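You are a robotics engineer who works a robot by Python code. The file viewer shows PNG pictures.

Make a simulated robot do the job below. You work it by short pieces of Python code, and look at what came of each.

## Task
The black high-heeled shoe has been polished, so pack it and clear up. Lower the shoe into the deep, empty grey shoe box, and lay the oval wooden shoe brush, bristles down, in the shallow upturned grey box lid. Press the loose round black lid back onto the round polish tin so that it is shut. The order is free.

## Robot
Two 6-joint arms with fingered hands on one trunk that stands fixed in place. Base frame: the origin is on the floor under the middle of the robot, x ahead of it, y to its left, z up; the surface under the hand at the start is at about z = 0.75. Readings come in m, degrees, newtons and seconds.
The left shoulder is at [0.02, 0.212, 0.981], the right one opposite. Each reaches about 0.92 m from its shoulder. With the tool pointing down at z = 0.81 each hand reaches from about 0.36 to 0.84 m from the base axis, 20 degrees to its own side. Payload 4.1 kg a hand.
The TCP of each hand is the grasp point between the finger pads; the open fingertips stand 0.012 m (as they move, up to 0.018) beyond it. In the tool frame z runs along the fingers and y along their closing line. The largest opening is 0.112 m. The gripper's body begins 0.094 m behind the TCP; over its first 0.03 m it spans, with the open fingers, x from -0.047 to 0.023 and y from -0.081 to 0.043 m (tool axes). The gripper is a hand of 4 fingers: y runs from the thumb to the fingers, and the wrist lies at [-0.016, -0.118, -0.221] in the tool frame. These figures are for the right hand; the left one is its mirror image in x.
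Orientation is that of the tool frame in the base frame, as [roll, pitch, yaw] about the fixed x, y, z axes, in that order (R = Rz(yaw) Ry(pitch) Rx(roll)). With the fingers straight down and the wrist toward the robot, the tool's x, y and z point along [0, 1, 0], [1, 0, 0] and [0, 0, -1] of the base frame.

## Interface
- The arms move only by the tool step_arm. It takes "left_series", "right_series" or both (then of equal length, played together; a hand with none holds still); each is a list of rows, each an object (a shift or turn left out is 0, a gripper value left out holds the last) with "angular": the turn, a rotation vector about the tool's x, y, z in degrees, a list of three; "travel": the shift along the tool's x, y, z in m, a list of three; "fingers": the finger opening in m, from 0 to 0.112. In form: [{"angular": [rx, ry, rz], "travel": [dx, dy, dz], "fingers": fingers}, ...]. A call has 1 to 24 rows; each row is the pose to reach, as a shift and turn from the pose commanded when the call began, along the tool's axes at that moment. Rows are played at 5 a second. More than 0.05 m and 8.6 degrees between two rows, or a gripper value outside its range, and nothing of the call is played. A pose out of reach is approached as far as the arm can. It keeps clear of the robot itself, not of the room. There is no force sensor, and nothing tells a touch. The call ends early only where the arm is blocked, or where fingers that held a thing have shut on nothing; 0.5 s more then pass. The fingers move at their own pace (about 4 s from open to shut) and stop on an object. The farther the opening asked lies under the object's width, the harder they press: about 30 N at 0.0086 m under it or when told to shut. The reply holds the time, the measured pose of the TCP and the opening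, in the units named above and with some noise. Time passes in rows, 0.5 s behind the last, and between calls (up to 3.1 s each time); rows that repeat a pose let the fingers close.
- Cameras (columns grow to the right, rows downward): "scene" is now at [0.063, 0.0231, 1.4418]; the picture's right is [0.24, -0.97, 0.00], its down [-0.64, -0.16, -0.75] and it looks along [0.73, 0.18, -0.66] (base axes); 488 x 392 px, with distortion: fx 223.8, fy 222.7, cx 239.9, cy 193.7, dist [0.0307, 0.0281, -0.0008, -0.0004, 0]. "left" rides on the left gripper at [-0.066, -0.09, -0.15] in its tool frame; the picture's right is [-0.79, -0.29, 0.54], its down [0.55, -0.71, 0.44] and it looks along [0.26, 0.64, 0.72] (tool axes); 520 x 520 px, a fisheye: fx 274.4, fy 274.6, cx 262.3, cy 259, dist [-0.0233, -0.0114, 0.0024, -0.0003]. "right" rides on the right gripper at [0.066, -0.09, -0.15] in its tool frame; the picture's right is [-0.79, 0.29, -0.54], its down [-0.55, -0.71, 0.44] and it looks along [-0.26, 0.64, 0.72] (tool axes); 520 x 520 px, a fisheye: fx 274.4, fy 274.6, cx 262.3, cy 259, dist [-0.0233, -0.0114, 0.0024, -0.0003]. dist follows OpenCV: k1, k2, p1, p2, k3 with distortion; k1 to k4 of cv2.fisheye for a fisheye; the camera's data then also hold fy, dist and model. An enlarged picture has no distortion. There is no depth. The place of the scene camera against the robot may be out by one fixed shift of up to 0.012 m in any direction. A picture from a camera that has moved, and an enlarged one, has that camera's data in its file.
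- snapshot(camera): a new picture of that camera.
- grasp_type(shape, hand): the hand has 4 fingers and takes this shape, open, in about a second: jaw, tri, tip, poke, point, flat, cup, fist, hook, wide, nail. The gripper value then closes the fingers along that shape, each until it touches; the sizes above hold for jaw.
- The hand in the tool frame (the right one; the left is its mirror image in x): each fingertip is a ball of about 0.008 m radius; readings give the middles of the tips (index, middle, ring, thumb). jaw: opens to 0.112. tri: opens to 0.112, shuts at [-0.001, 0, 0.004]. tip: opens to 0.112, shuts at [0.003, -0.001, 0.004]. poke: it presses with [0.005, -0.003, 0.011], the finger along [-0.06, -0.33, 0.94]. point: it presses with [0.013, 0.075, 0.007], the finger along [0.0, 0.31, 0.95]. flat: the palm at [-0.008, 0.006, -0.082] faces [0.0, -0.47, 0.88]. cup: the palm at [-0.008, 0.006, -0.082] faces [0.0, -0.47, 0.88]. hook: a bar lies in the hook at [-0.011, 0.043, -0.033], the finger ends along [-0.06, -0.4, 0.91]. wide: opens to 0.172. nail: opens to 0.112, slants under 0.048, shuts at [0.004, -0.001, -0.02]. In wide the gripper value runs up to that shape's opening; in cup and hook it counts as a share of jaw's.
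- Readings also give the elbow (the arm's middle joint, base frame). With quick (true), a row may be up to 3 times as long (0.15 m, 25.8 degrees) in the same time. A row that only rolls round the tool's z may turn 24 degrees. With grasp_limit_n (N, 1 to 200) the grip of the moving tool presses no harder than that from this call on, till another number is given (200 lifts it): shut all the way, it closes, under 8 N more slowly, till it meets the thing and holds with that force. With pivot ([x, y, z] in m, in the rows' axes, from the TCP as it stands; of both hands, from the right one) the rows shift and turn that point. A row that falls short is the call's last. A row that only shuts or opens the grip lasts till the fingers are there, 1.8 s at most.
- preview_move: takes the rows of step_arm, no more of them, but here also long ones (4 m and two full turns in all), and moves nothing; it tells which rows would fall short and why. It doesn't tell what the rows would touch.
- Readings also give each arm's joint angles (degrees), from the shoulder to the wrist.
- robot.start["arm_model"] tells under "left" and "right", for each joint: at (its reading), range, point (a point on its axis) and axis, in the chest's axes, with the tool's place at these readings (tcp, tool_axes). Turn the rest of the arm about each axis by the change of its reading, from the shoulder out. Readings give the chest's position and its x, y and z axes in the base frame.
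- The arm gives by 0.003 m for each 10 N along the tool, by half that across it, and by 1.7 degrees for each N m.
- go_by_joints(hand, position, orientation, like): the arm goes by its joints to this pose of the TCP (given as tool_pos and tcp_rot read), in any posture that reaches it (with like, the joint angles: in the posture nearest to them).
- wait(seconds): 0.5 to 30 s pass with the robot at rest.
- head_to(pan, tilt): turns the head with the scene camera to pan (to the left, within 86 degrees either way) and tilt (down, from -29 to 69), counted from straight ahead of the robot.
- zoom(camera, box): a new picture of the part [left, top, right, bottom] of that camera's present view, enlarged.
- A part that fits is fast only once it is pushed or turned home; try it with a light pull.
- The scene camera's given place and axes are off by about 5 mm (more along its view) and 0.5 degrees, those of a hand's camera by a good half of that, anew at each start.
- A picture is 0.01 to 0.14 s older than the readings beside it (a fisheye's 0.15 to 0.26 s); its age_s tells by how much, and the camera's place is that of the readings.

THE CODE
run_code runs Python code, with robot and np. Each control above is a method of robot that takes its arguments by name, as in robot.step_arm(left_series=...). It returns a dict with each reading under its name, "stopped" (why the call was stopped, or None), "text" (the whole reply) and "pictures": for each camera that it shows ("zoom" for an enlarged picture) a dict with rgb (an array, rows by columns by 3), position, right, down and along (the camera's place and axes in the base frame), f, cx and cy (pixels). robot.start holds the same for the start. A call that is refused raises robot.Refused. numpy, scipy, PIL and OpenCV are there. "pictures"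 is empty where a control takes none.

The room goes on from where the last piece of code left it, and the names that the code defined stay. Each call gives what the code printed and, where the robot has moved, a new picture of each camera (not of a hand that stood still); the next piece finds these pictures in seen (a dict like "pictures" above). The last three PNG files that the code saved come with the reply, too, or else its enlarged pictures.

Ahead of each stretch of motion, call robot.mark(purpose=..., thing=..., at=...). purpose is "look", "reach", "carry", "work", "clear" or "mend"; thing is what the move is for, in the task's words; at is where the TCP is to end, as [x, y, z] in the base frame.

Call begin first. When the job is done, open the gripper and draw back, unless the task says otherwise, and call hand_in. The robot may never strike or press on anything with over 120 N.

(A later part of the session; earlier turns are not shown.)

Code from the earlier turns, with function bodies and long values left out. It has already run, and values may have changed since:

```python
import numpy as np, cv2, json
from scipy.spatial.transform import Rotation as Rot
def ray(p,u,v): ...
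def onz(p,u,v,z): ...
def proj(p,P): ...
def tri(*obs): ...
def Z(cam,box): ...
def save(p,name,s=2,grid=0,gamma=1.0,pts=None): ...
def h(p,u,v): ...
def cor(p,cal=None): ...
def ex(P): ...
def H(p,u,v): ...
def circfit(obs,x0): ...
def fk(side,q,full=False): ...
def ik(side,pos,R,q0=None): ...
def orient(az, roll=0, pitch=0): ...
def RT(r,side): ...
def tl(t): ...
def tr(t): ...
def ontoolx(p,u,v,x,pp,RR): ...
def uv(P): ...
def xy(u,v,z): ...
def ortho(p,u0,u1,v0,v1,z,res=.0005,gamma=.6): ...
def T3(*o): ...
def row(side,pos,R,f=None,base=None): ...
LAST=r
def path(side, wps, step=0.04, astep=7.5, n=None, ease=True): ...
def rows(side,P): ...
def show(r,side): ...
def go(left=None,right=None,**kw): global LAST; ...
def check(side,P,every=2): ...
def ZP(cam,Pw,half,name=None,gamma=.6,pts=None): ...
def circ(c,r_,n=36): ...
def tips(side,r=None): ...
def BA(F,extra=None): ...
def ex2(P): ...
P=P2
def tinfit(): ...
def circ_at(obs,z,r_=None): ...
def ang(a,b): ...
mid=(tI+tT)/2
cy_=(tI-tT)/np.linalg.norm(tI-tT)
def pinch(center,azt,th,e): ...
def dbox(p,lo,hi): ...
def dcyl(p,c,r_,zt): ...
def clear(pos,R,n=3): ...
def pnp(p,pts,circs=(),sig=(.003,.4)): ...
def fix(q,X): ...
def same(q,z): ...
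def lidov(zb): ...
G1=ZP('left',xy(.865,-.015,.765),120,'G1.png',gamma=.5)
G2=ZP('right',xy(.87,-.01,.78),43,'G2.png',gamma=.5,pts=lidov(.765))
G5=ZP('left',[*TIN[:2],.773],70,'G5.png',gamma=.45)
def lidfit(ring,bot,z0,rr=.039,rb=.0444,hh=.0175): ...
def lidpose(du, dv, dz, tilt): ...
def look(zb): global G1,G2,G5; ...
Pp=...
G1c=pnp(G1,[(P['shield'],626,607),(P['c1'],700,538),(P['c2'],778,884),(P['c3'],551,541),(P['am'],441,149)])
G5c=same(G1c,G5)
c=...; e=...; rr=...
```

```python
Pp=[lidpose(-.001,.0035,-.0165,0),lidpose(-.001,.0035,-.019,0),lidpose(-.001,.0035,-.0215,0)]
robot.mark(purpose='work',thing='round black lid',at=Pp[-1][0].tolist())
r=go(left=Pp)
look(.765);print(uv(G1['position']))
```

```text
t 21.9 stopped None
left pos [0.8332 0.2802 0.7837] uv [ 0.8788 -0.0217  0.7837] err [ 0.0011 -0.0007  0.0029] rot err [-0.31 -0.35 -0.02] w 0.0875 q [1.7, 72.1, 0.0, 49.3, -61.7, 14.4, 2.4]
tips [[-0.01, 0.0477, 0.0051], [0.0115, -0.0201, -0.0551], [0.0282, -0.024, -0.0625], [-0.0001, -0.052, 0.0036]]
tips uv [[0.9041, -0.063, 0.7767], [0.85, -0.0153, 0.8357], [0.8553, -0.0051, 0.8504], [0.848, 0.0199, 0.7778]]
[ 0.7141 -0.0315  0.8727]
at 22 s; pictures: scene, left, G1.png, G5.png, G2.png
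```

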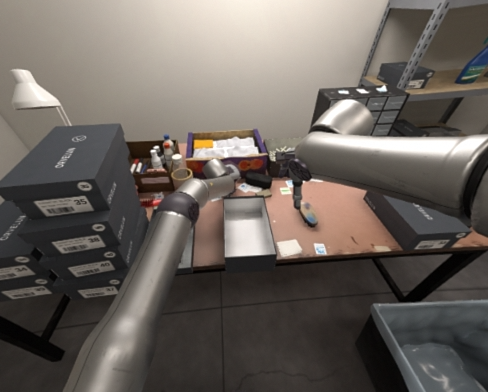

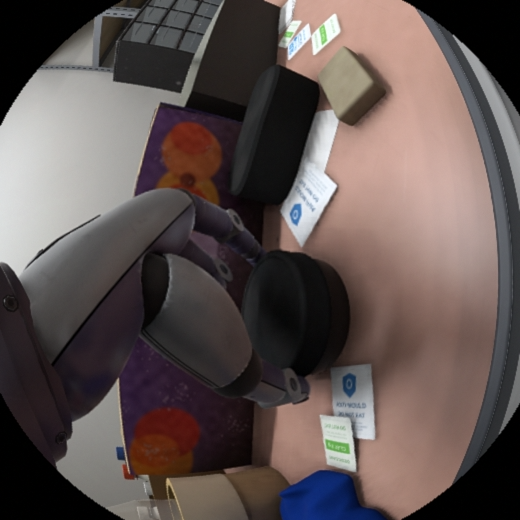

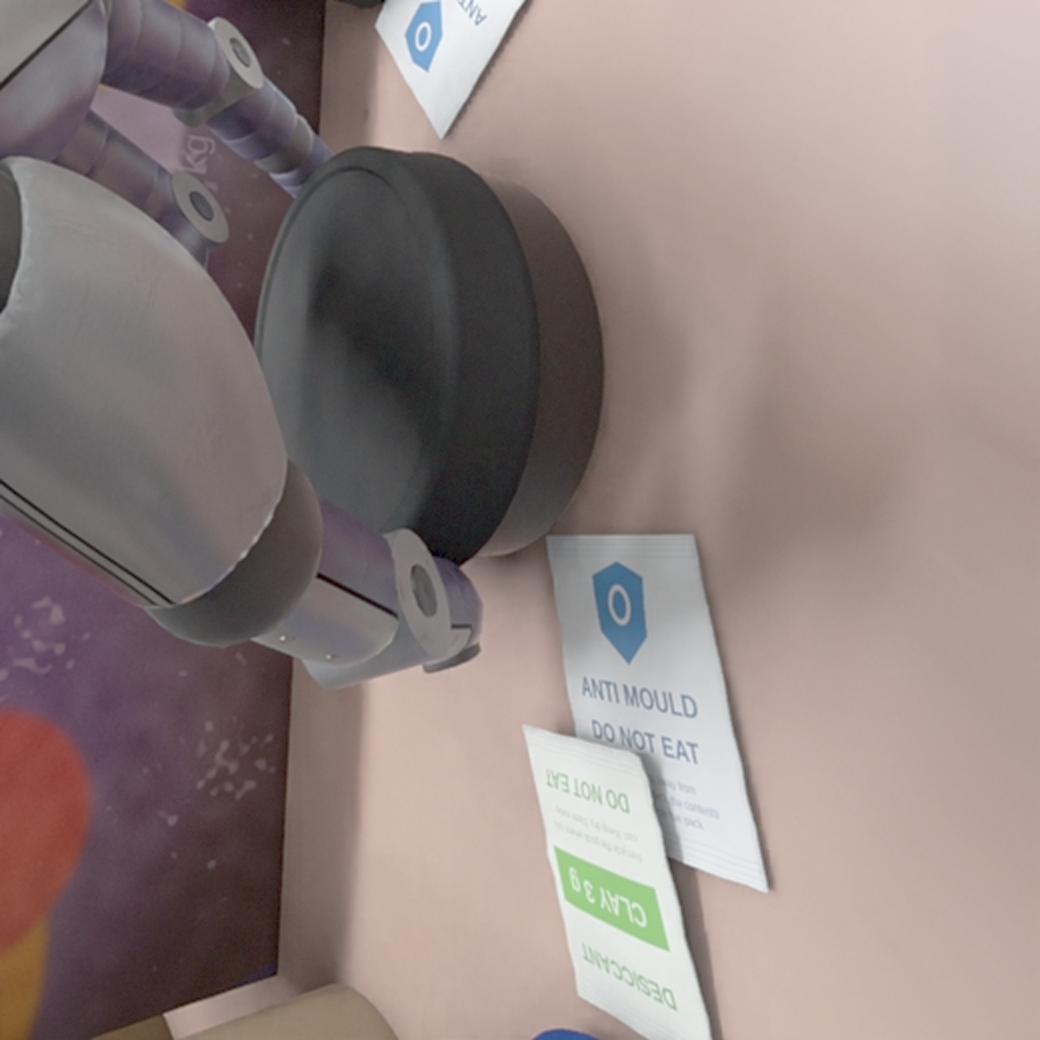

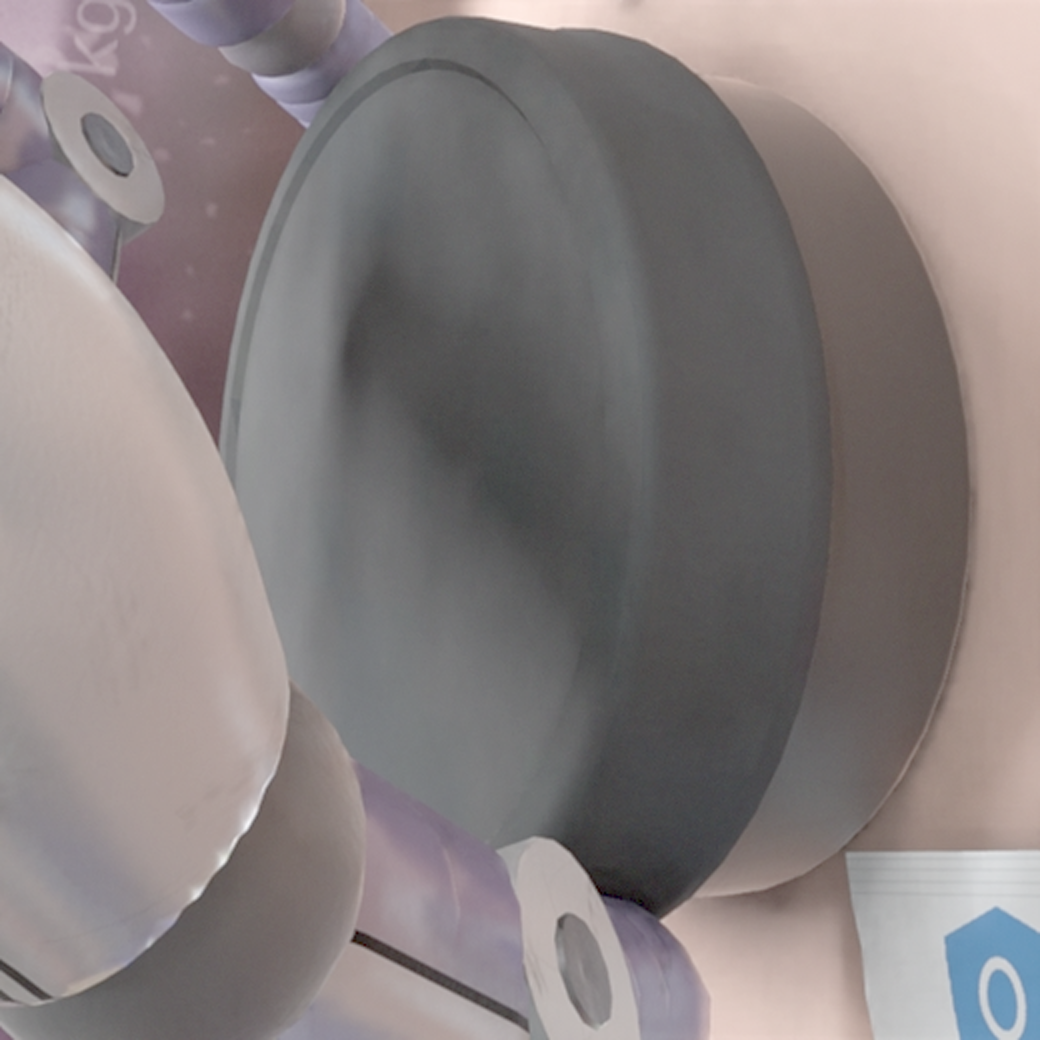

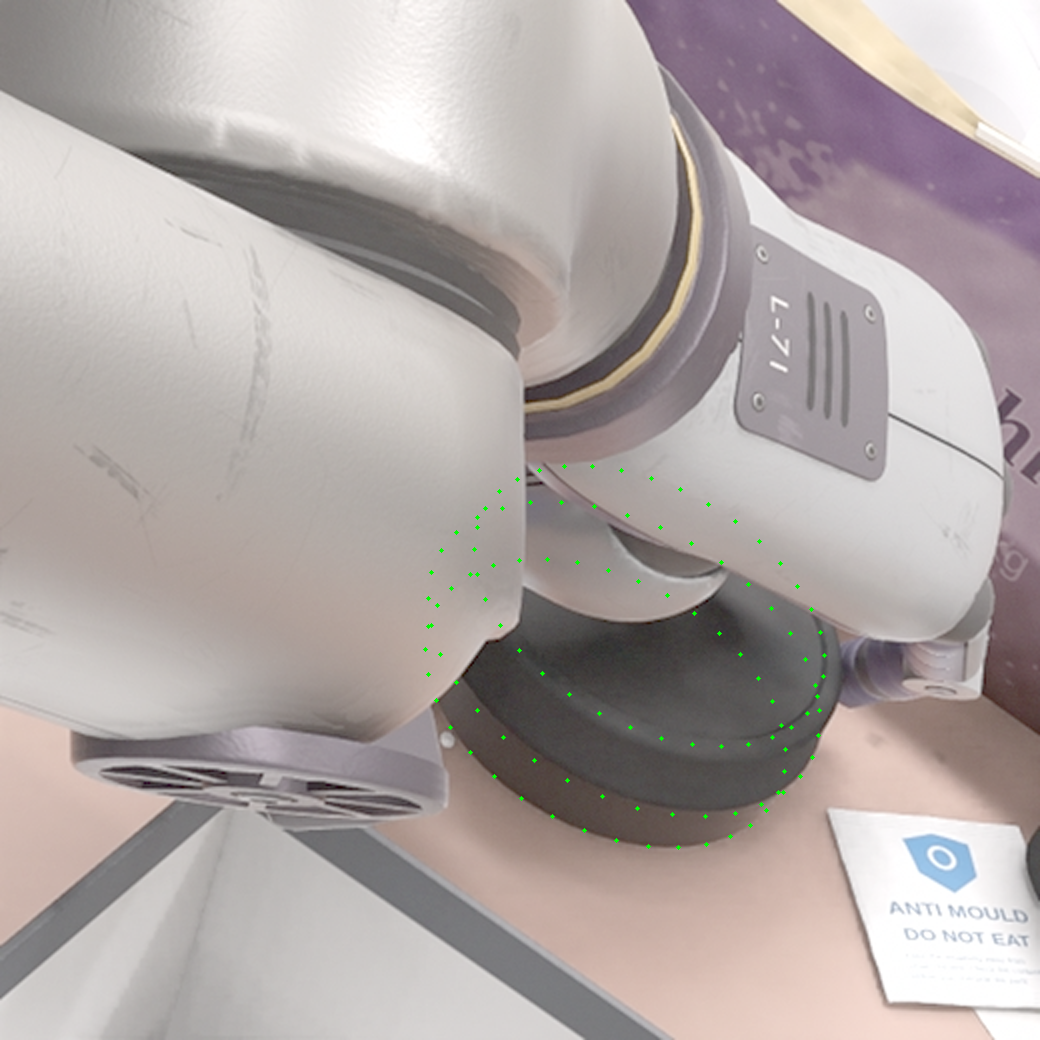

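```python
Pp=[lidpose(-.0015,.0035,-.024,0),lidpose(-.002,.004,-.0265,0),lidpose(-.002,.004,-.029,0)]
robot.mark(purpose='work',thing='round black lid',at=Pp[-1][0].tolist())
r=go(left=Pp,grasp_limit_n=22)
look(.762);print(uv(G1['position']))
```

```text
t 23.0 stopped None
left pos [0.8329 0.2799 0.7797] uv [ 0.8784 -0.0218  0.7797] err [ 0.0019 -0.0011  0.0064] rot err [-0.61  0.15  0.01] w 0.0855 q [2.7, 71.8, 0.0, 51.9, -71.3, 12.4, 11.5]
tips [[-0.0105, 0.0475, 0.0053], [0.0115, -0.0201, -0.0551], [0.0282, -0.024, -0.0625], [0.0016, -0.0524, 0.0043]]
tips uv [[0.9033, -0.0633, 0.7724], [0.8492, -0.0156, 0.8315], [0.8544, -0.0054, 0.8463], [0.8489, 0.0213, 0.7739]]
[ 0.7122 -0.0323  0.8666]
at 23 s; pictures: scene, left, G1.png, G5.png, G2.png
```

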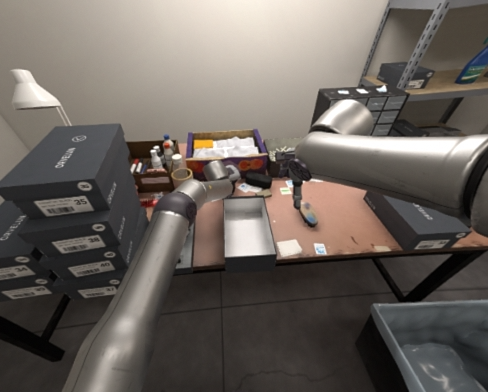

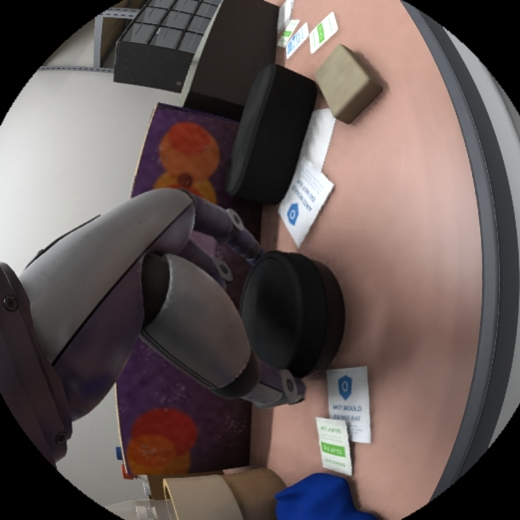

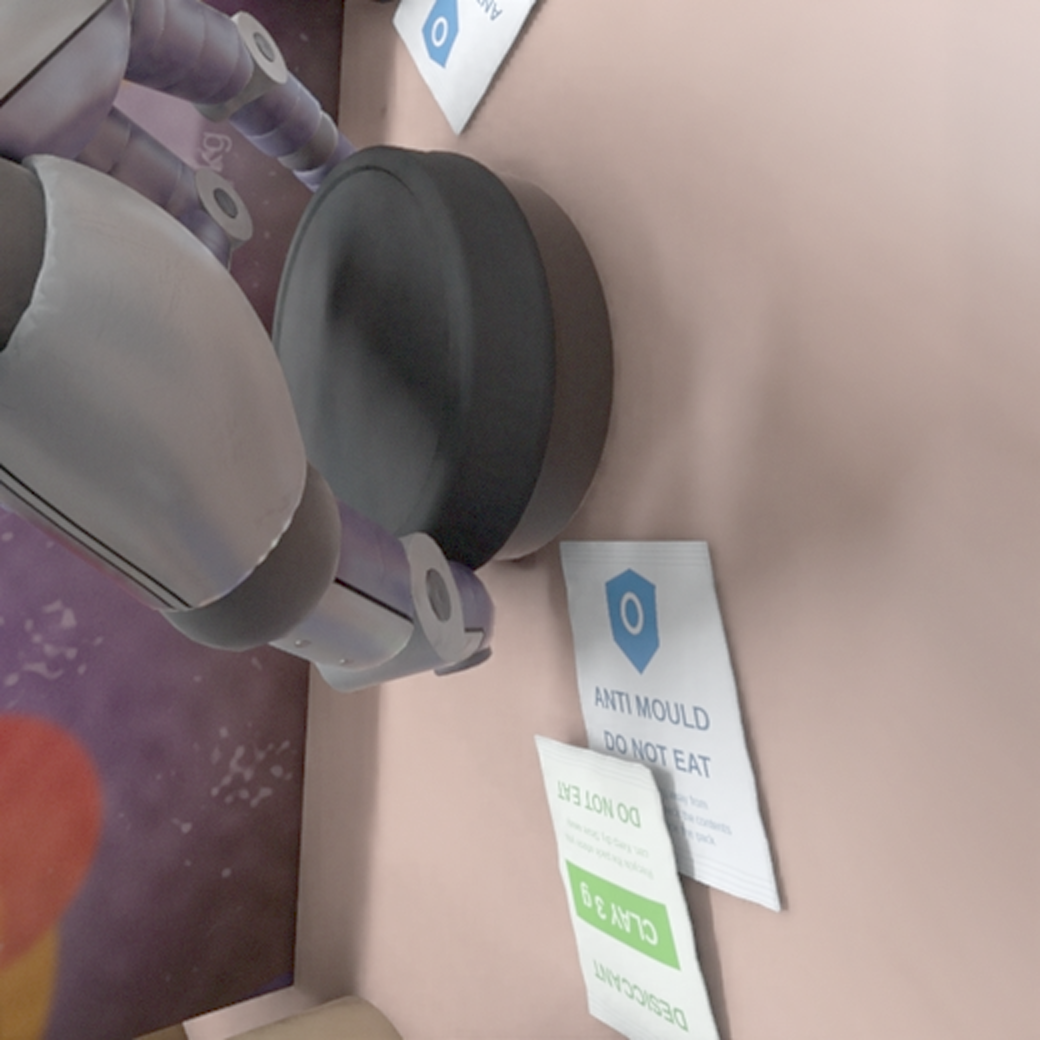

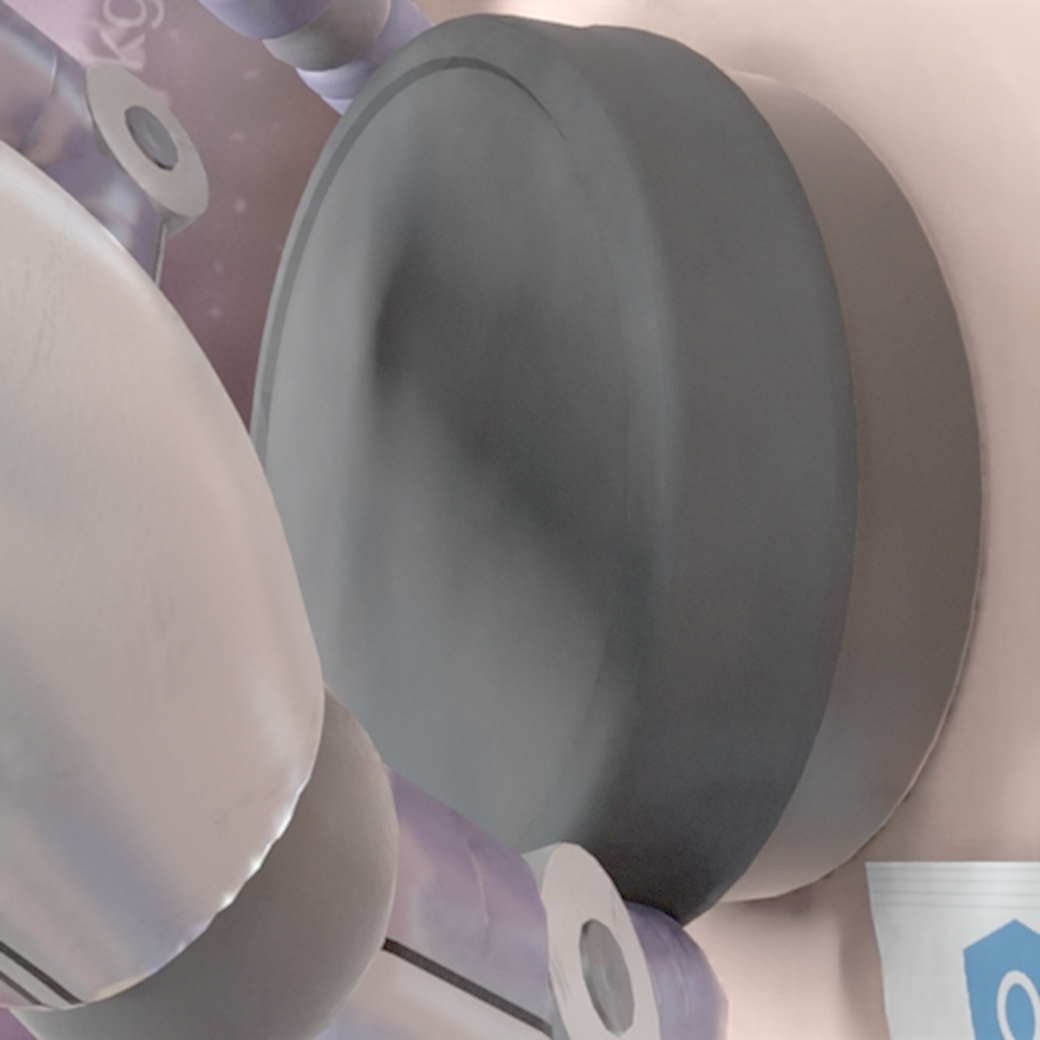

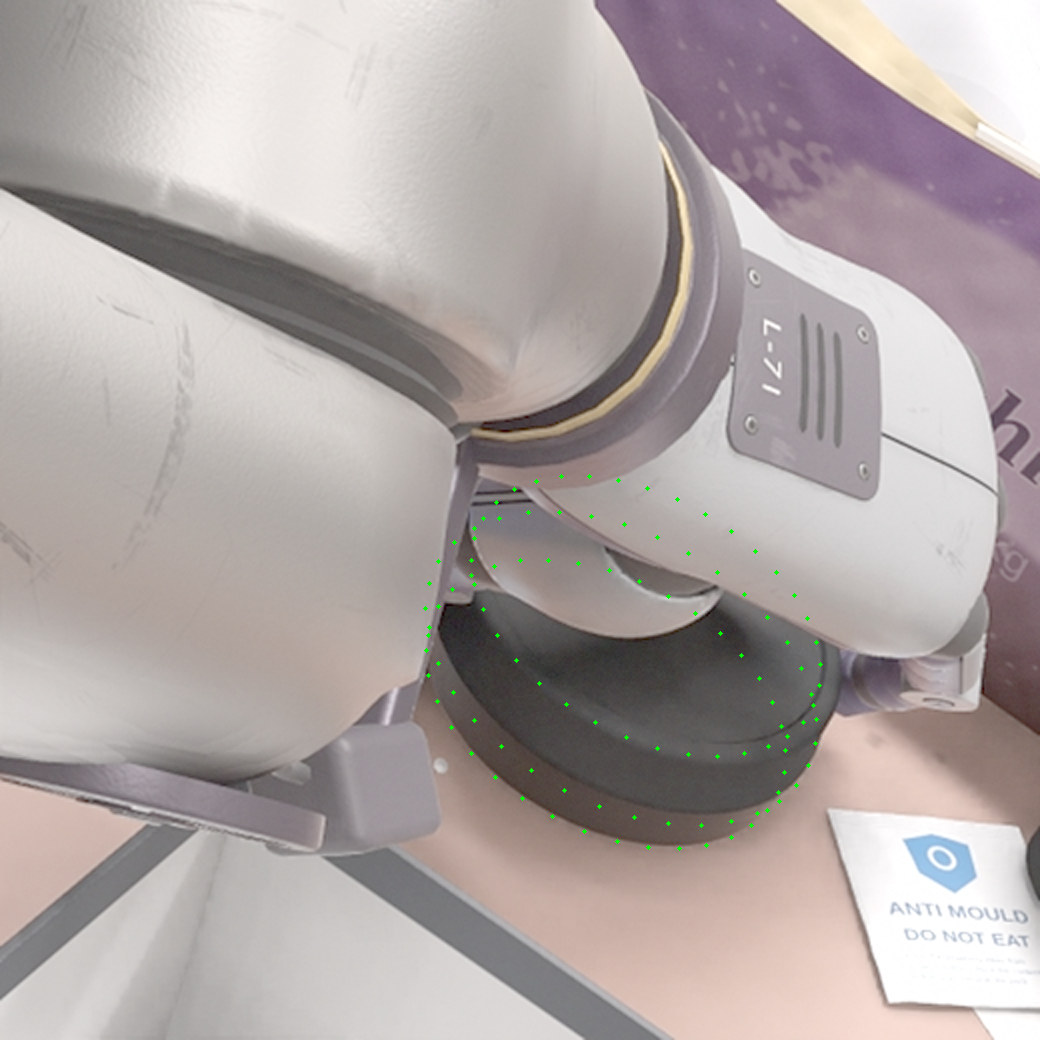

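```python
G1c=pnp(G1,[(P['shield'],632,614),(P['c1'],707,541),(P['c2'],781,911),(P['c3'],559,541),(P['am'],457,135)])
G5c=same(G1c,G5)
c,rr,e=circ_at([h(G5c,*a) for a in[(982,500),(957,320),(903,192),(830,108),(775,78),(943,725),(890,820),(820,878)]],.7492);print('tin bottom',uv(c),rr,e)
TIN=np.r_[c[:2],.7735]
x5=lidfit([h(G5c,*a) for a in[(460,57),(538,95),(593,205),(632,400),(575,750),(528,832),(266,410),(293,255),(355,120)]]+[H(G2,*a) for a in[(826,665),(806,715),(750,741)]],[h(G5c,*a) for a in[(858,480),(841,315),(787,158),(705,60),(640,29),(830,690),(793,797),(745,878),(695,918)]]+[H(G2,*a) for a in[(440,655),(490,722),(560,772),(630,802),(710,813),(780,793),(815,750)]],.767)
```

```text
pnp shift [ 0.0008  0.0017 -0.0012] rot [-0.0016  0.1518 -0.1457] maxres 0.68
tin bottom [ 0.8768 -0.022   0.7492] 0.04160133731008237 0.00016525316490121483
bottom centre uv [ 0.8758 -0.0217  0.7654] offset mm [-0.9915  0.2786 -8.0642] tilt deg (normal u,v) [ 1.1212 -0.6226] res 0.75
at 23 s; pictures: none, as the robot has not moved
```

```python
def unroll(Pq,deg):
    p,R,f=Pq;c=p+R@mid;R2=R@Rot.from_rotvec(-cy_*np.radians(deg)).as_matrix();return c-R2@mid,R2,f
Pp=[unroll(lidpose(-.0022,.0042,-.0305,0),1),unroll(lidpose(-.0026,.0045,-.0325,0),2),unroll(lidpose(-.003,.0048,-.035,0),3)]
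print(ik('left',Pp[-1][0],Pp[-1][1],LAST['left_joint angles']))
robot.mark(purpose='work',thing='round black lid',at=Pp[-1][0].tolist())
G2old=G2
r=go(left=Pp,grasp_limit_n=35)
look(.7654);print(uv(G1['position']))
```

```text
(array([  1.1906,  75.3349,   0.    ,  41.1603, -42.04  ,  18.6899,
       -15.5859]), np.float64(3.793220023485589e-16))
t 24.2 stopped None
left pos [0.8329 0.28   0.7768] uv [ 0.8784 -0.0218  0.7768] err [ 0.0029 -0.0017  0.0096] rot err [-0.83  0.46 -0.44] w 0.0842 q [0.9, 74.9, 0.0, 40.5, -41.0, 18.8, -16.5]
tips [[-0.0105, 0.0475, 0.0053], [0.0115, -0.0201, -0.0551], [0.0282, -0.024, -0.0625], [0.0028, -0.0504, 0.0034]]
tips uv [[0.9033, -0.0633, 0.7699], [0.851, -0.014, 0.8293], [0.8566, -0.0033, 0.8436], [0.8501, 0.0199, 0.7722]]
[ 0.7169 -0.0282  0.872 ]
at 24 s; pictures: scene, G1.png, G5.png, G2.png
```

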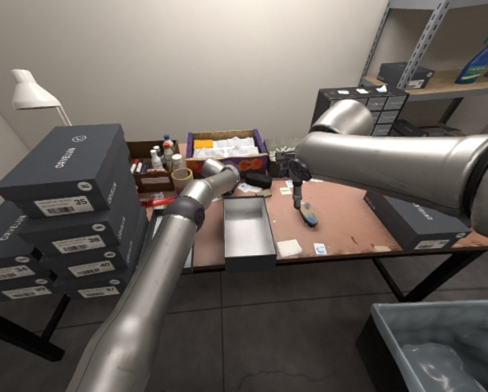

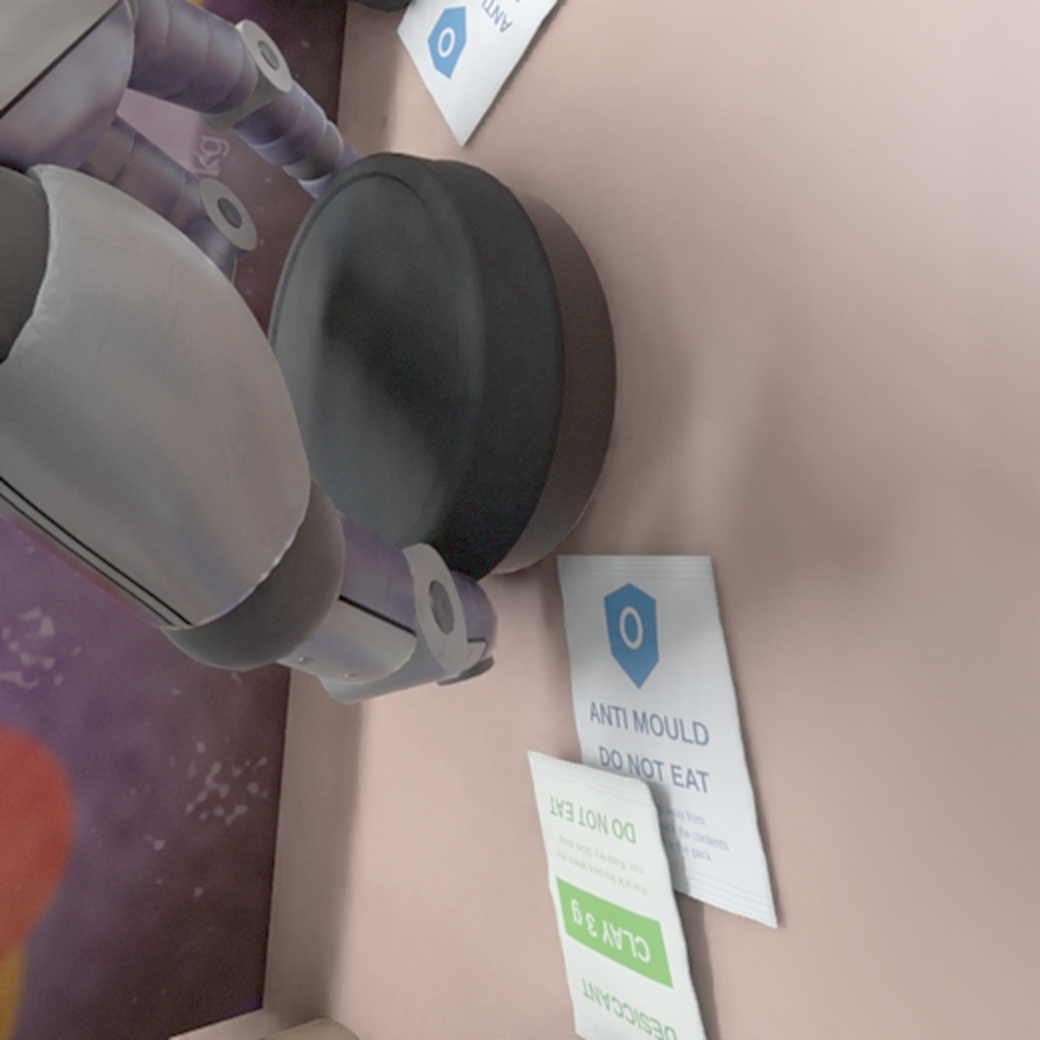

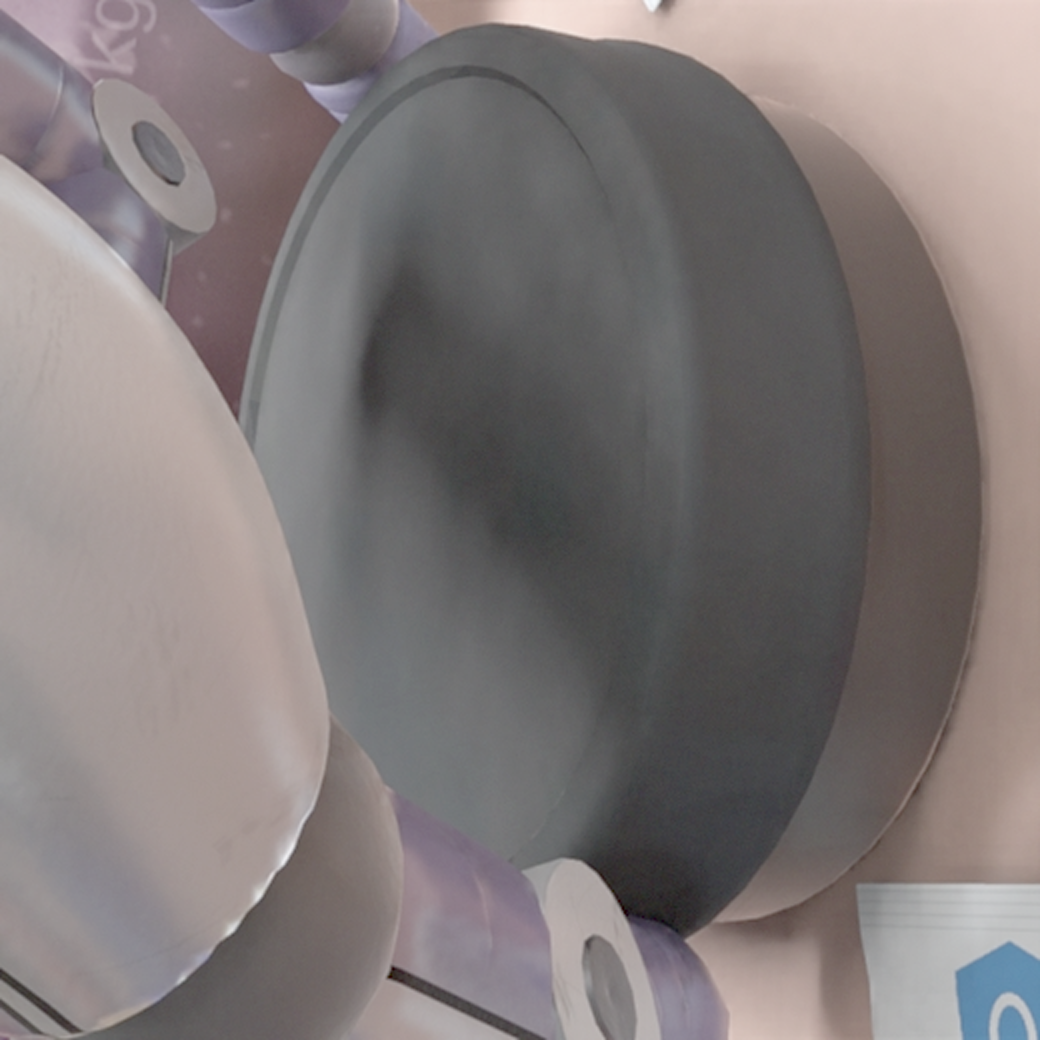

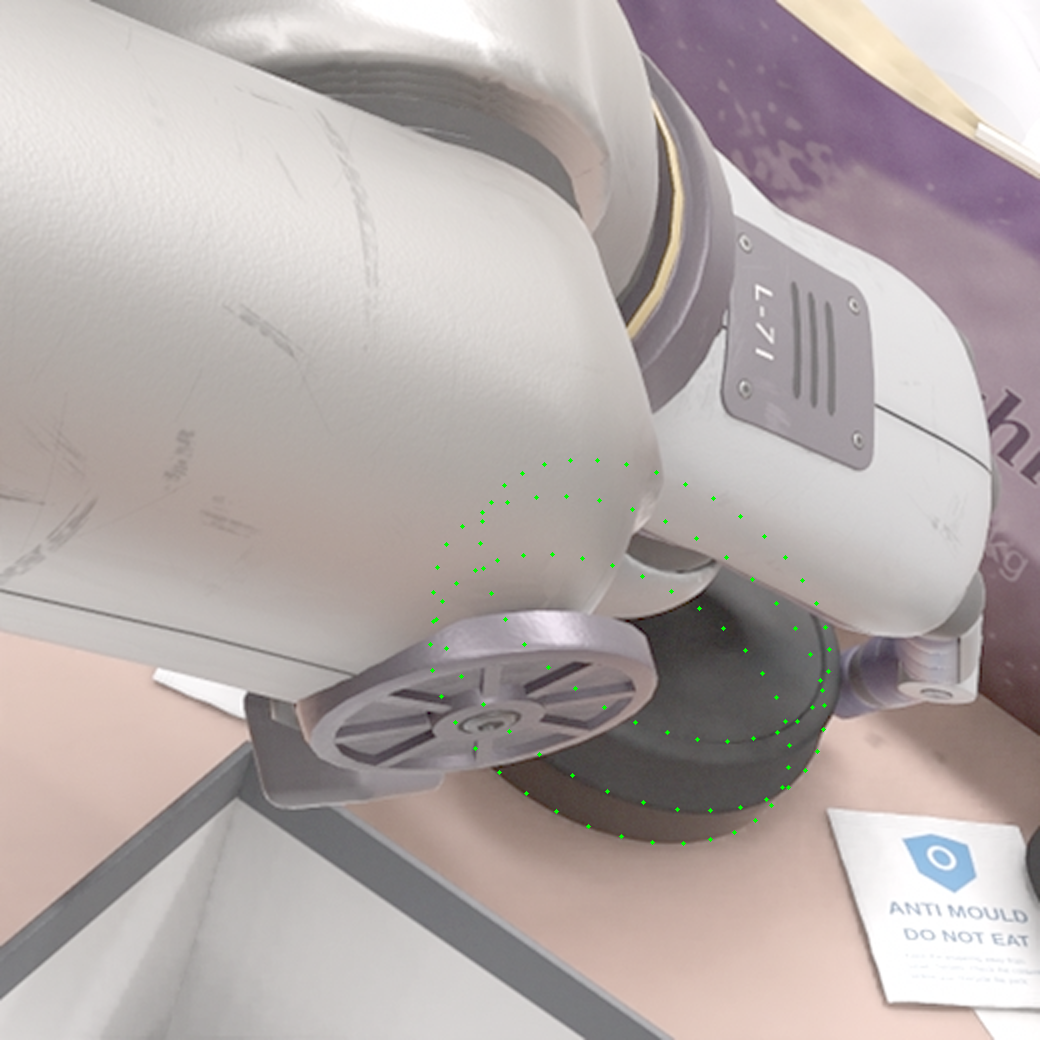

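```python
Pp=[unroll(lidpose(-.002,.004,-.029,0),3),unroll(lidpose(-.001,.0028,-.024,0),3),unroll(lidpose(-.001,.002,-.020,0),3),unroll(lidpose(-.001,.0015,-.0165,0),3)]
robot.mark(purpose='work',thing='round black lid',at=Pp[-1][0].tolist())
r=go(left=Pp,grasp_limit_n=20)
look(.7654)
```

```text
t 25.6 stopped None
left pos [0.8333 0.279  0.7833] uv [ 0.8785 -0.0228  0.7833] err [ 0.0003 -0.0003 -0.0024] rot err [-0.02  0.03  0.06] w 0.0859 q [0.0, 76.0, 0.0, 35.4, -35.4, 23.4, -22.2]
tips [[-0.0105, 0.0475, 0.0053], [0.0115, -0.0201, -0.0551], [0.0282, -0.024, -0.0625], [-0.0024, -0.0523, 0.0044]]
tips uv [[0.9032, -0.0644, 0.7757], [0.8519, -0.0155, 0.8363], [0.8578, -0.0049, 0.8506], [0.8459, 0.0177, 0.776]]
at 26 s; pictures: scene, left, G1.png, G5.png, G2.png
```

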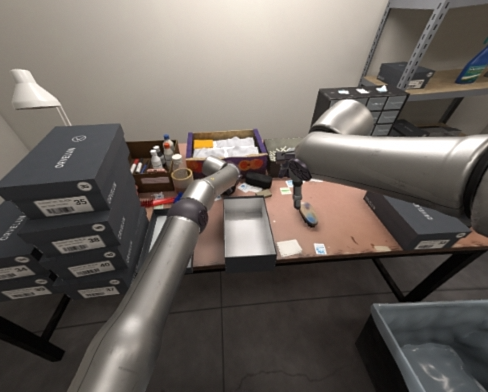

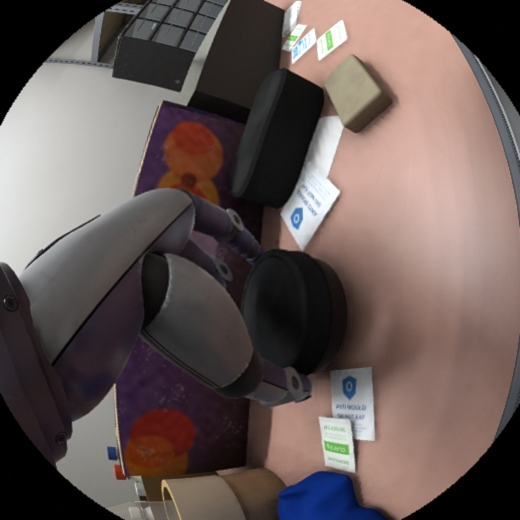

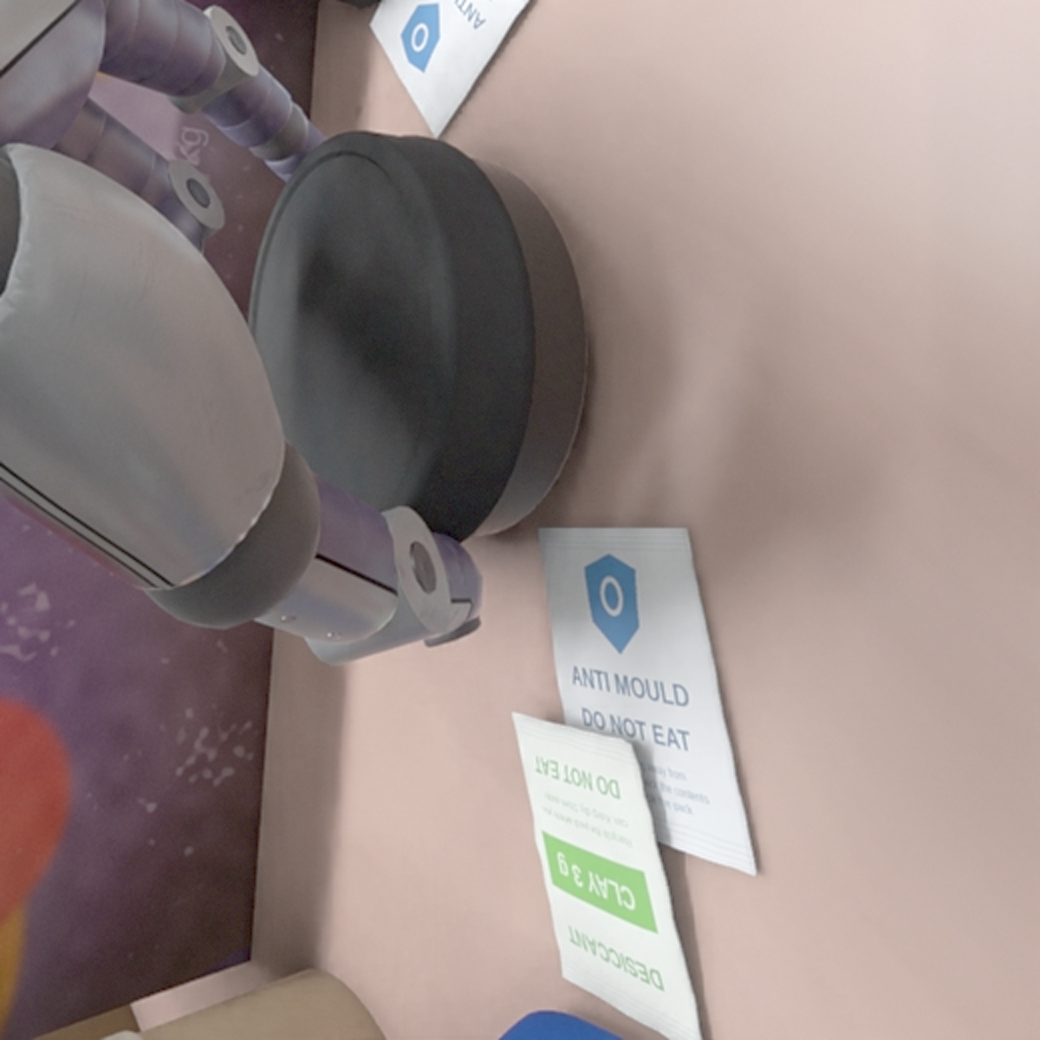

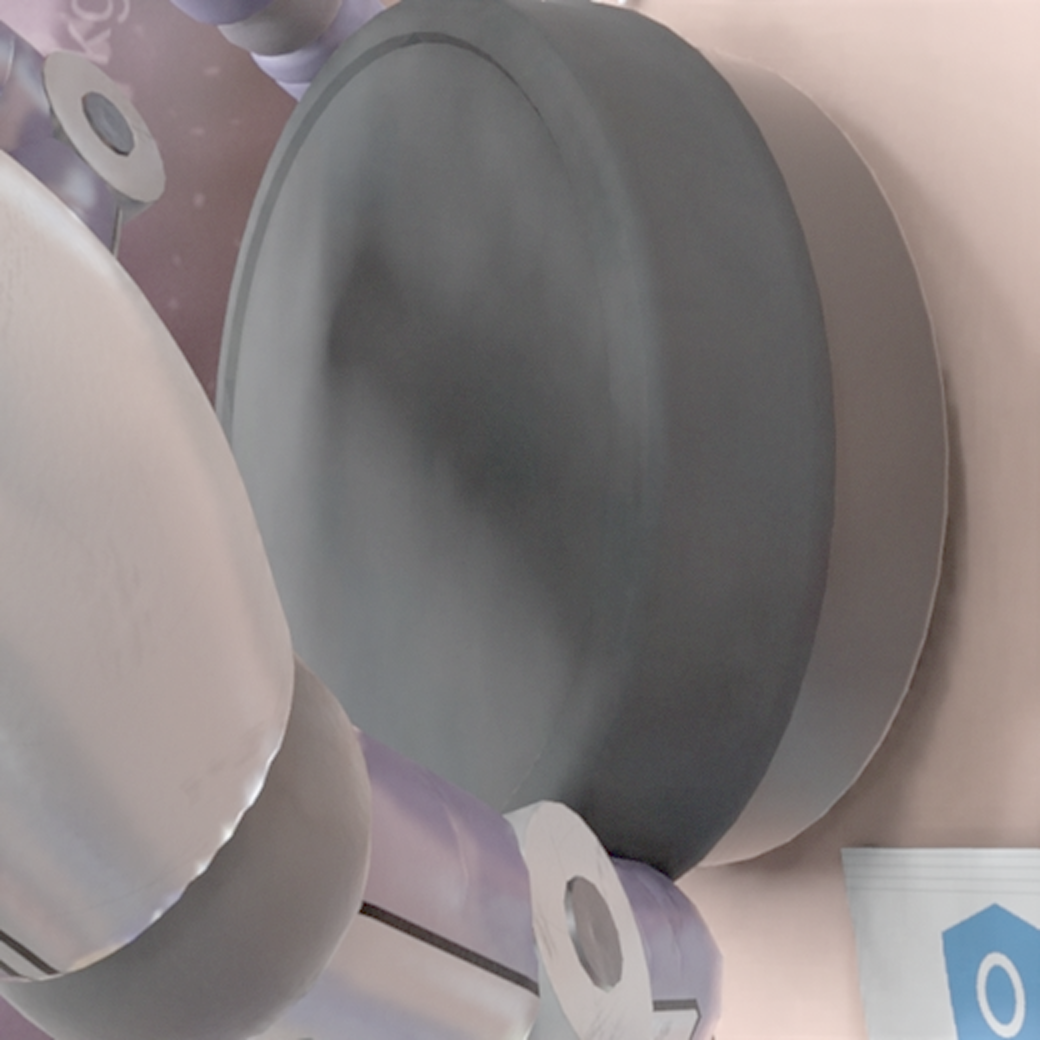

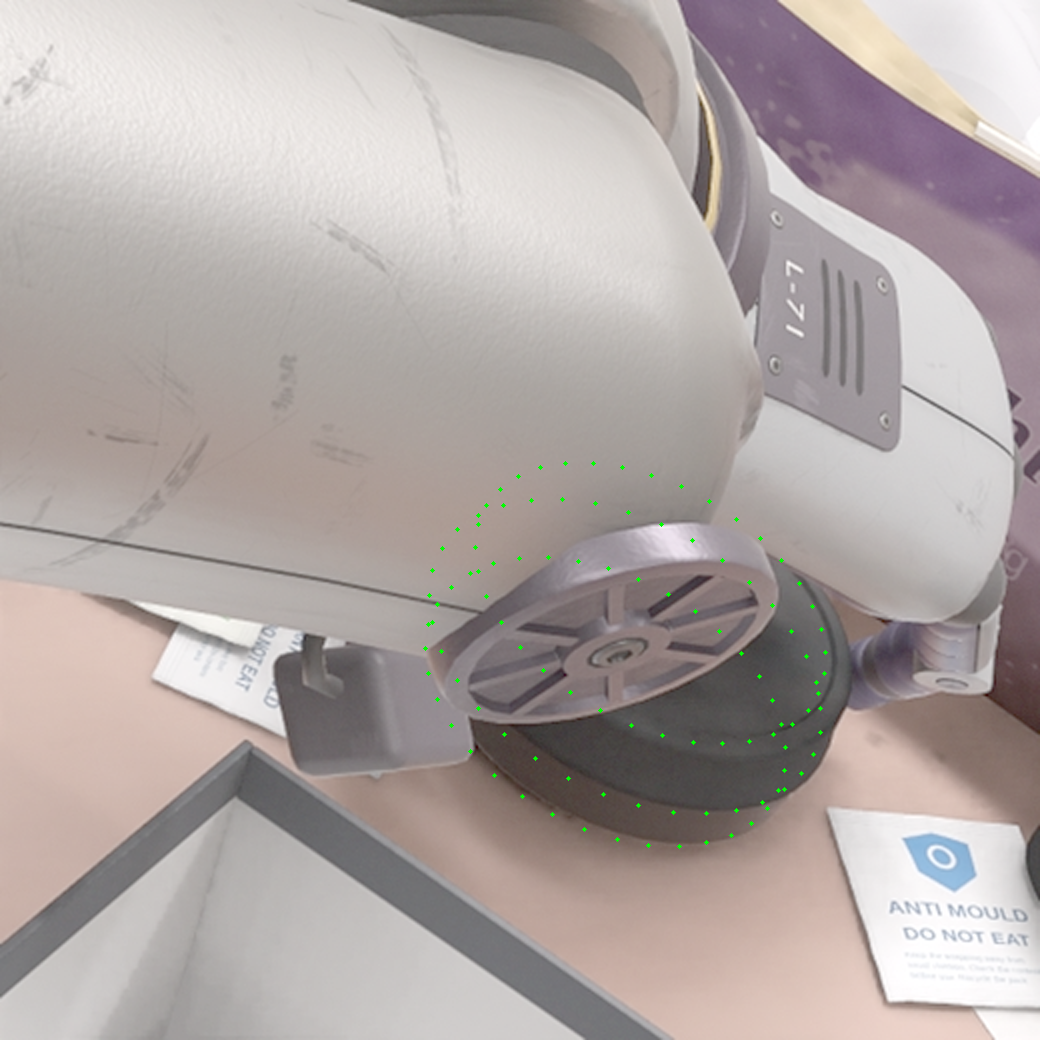

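```python
Pp=[unroll(lidpose(-.001,.0015,-.0138,0),3),unroll(lidpose(-.001,.0015,-.011,0),3)]
robot.mark(purpose='work',thing='round black lid',at=Pp[-1][0].tolist())
r=go(left=Pp)
look(.7654)
```

```text
t 26.2 stopped None
left pos [0.8322 0.2789 0.7905] uv [ 0.8774 -0.0225  0.7905] err [-0.0008 -0.0004 -0.0007] rot err [ 0.03  0.03 -0.03] w 0.0859 q [-0.2, 75.6, 0.0, 35.1, -34.9, 24.1, -22.7]
tips [[-0.0105, 0.0475, 0.0053], [0.0115, -0.0201, -0.0551], [0.0282, -0.024, -0.0625], [-0.0015, -0.0524, 0.0034]]
tips uv [[0.9022, -0.064, 0.7829], [0.8508, -0.0152, 0.8435], [0.8567, -0.0047, 0.8578], [0.8449, 0.0183, 0.7845]]
at 26 s; pictures: scene, left, G1.png, G5.png, G2.png
```

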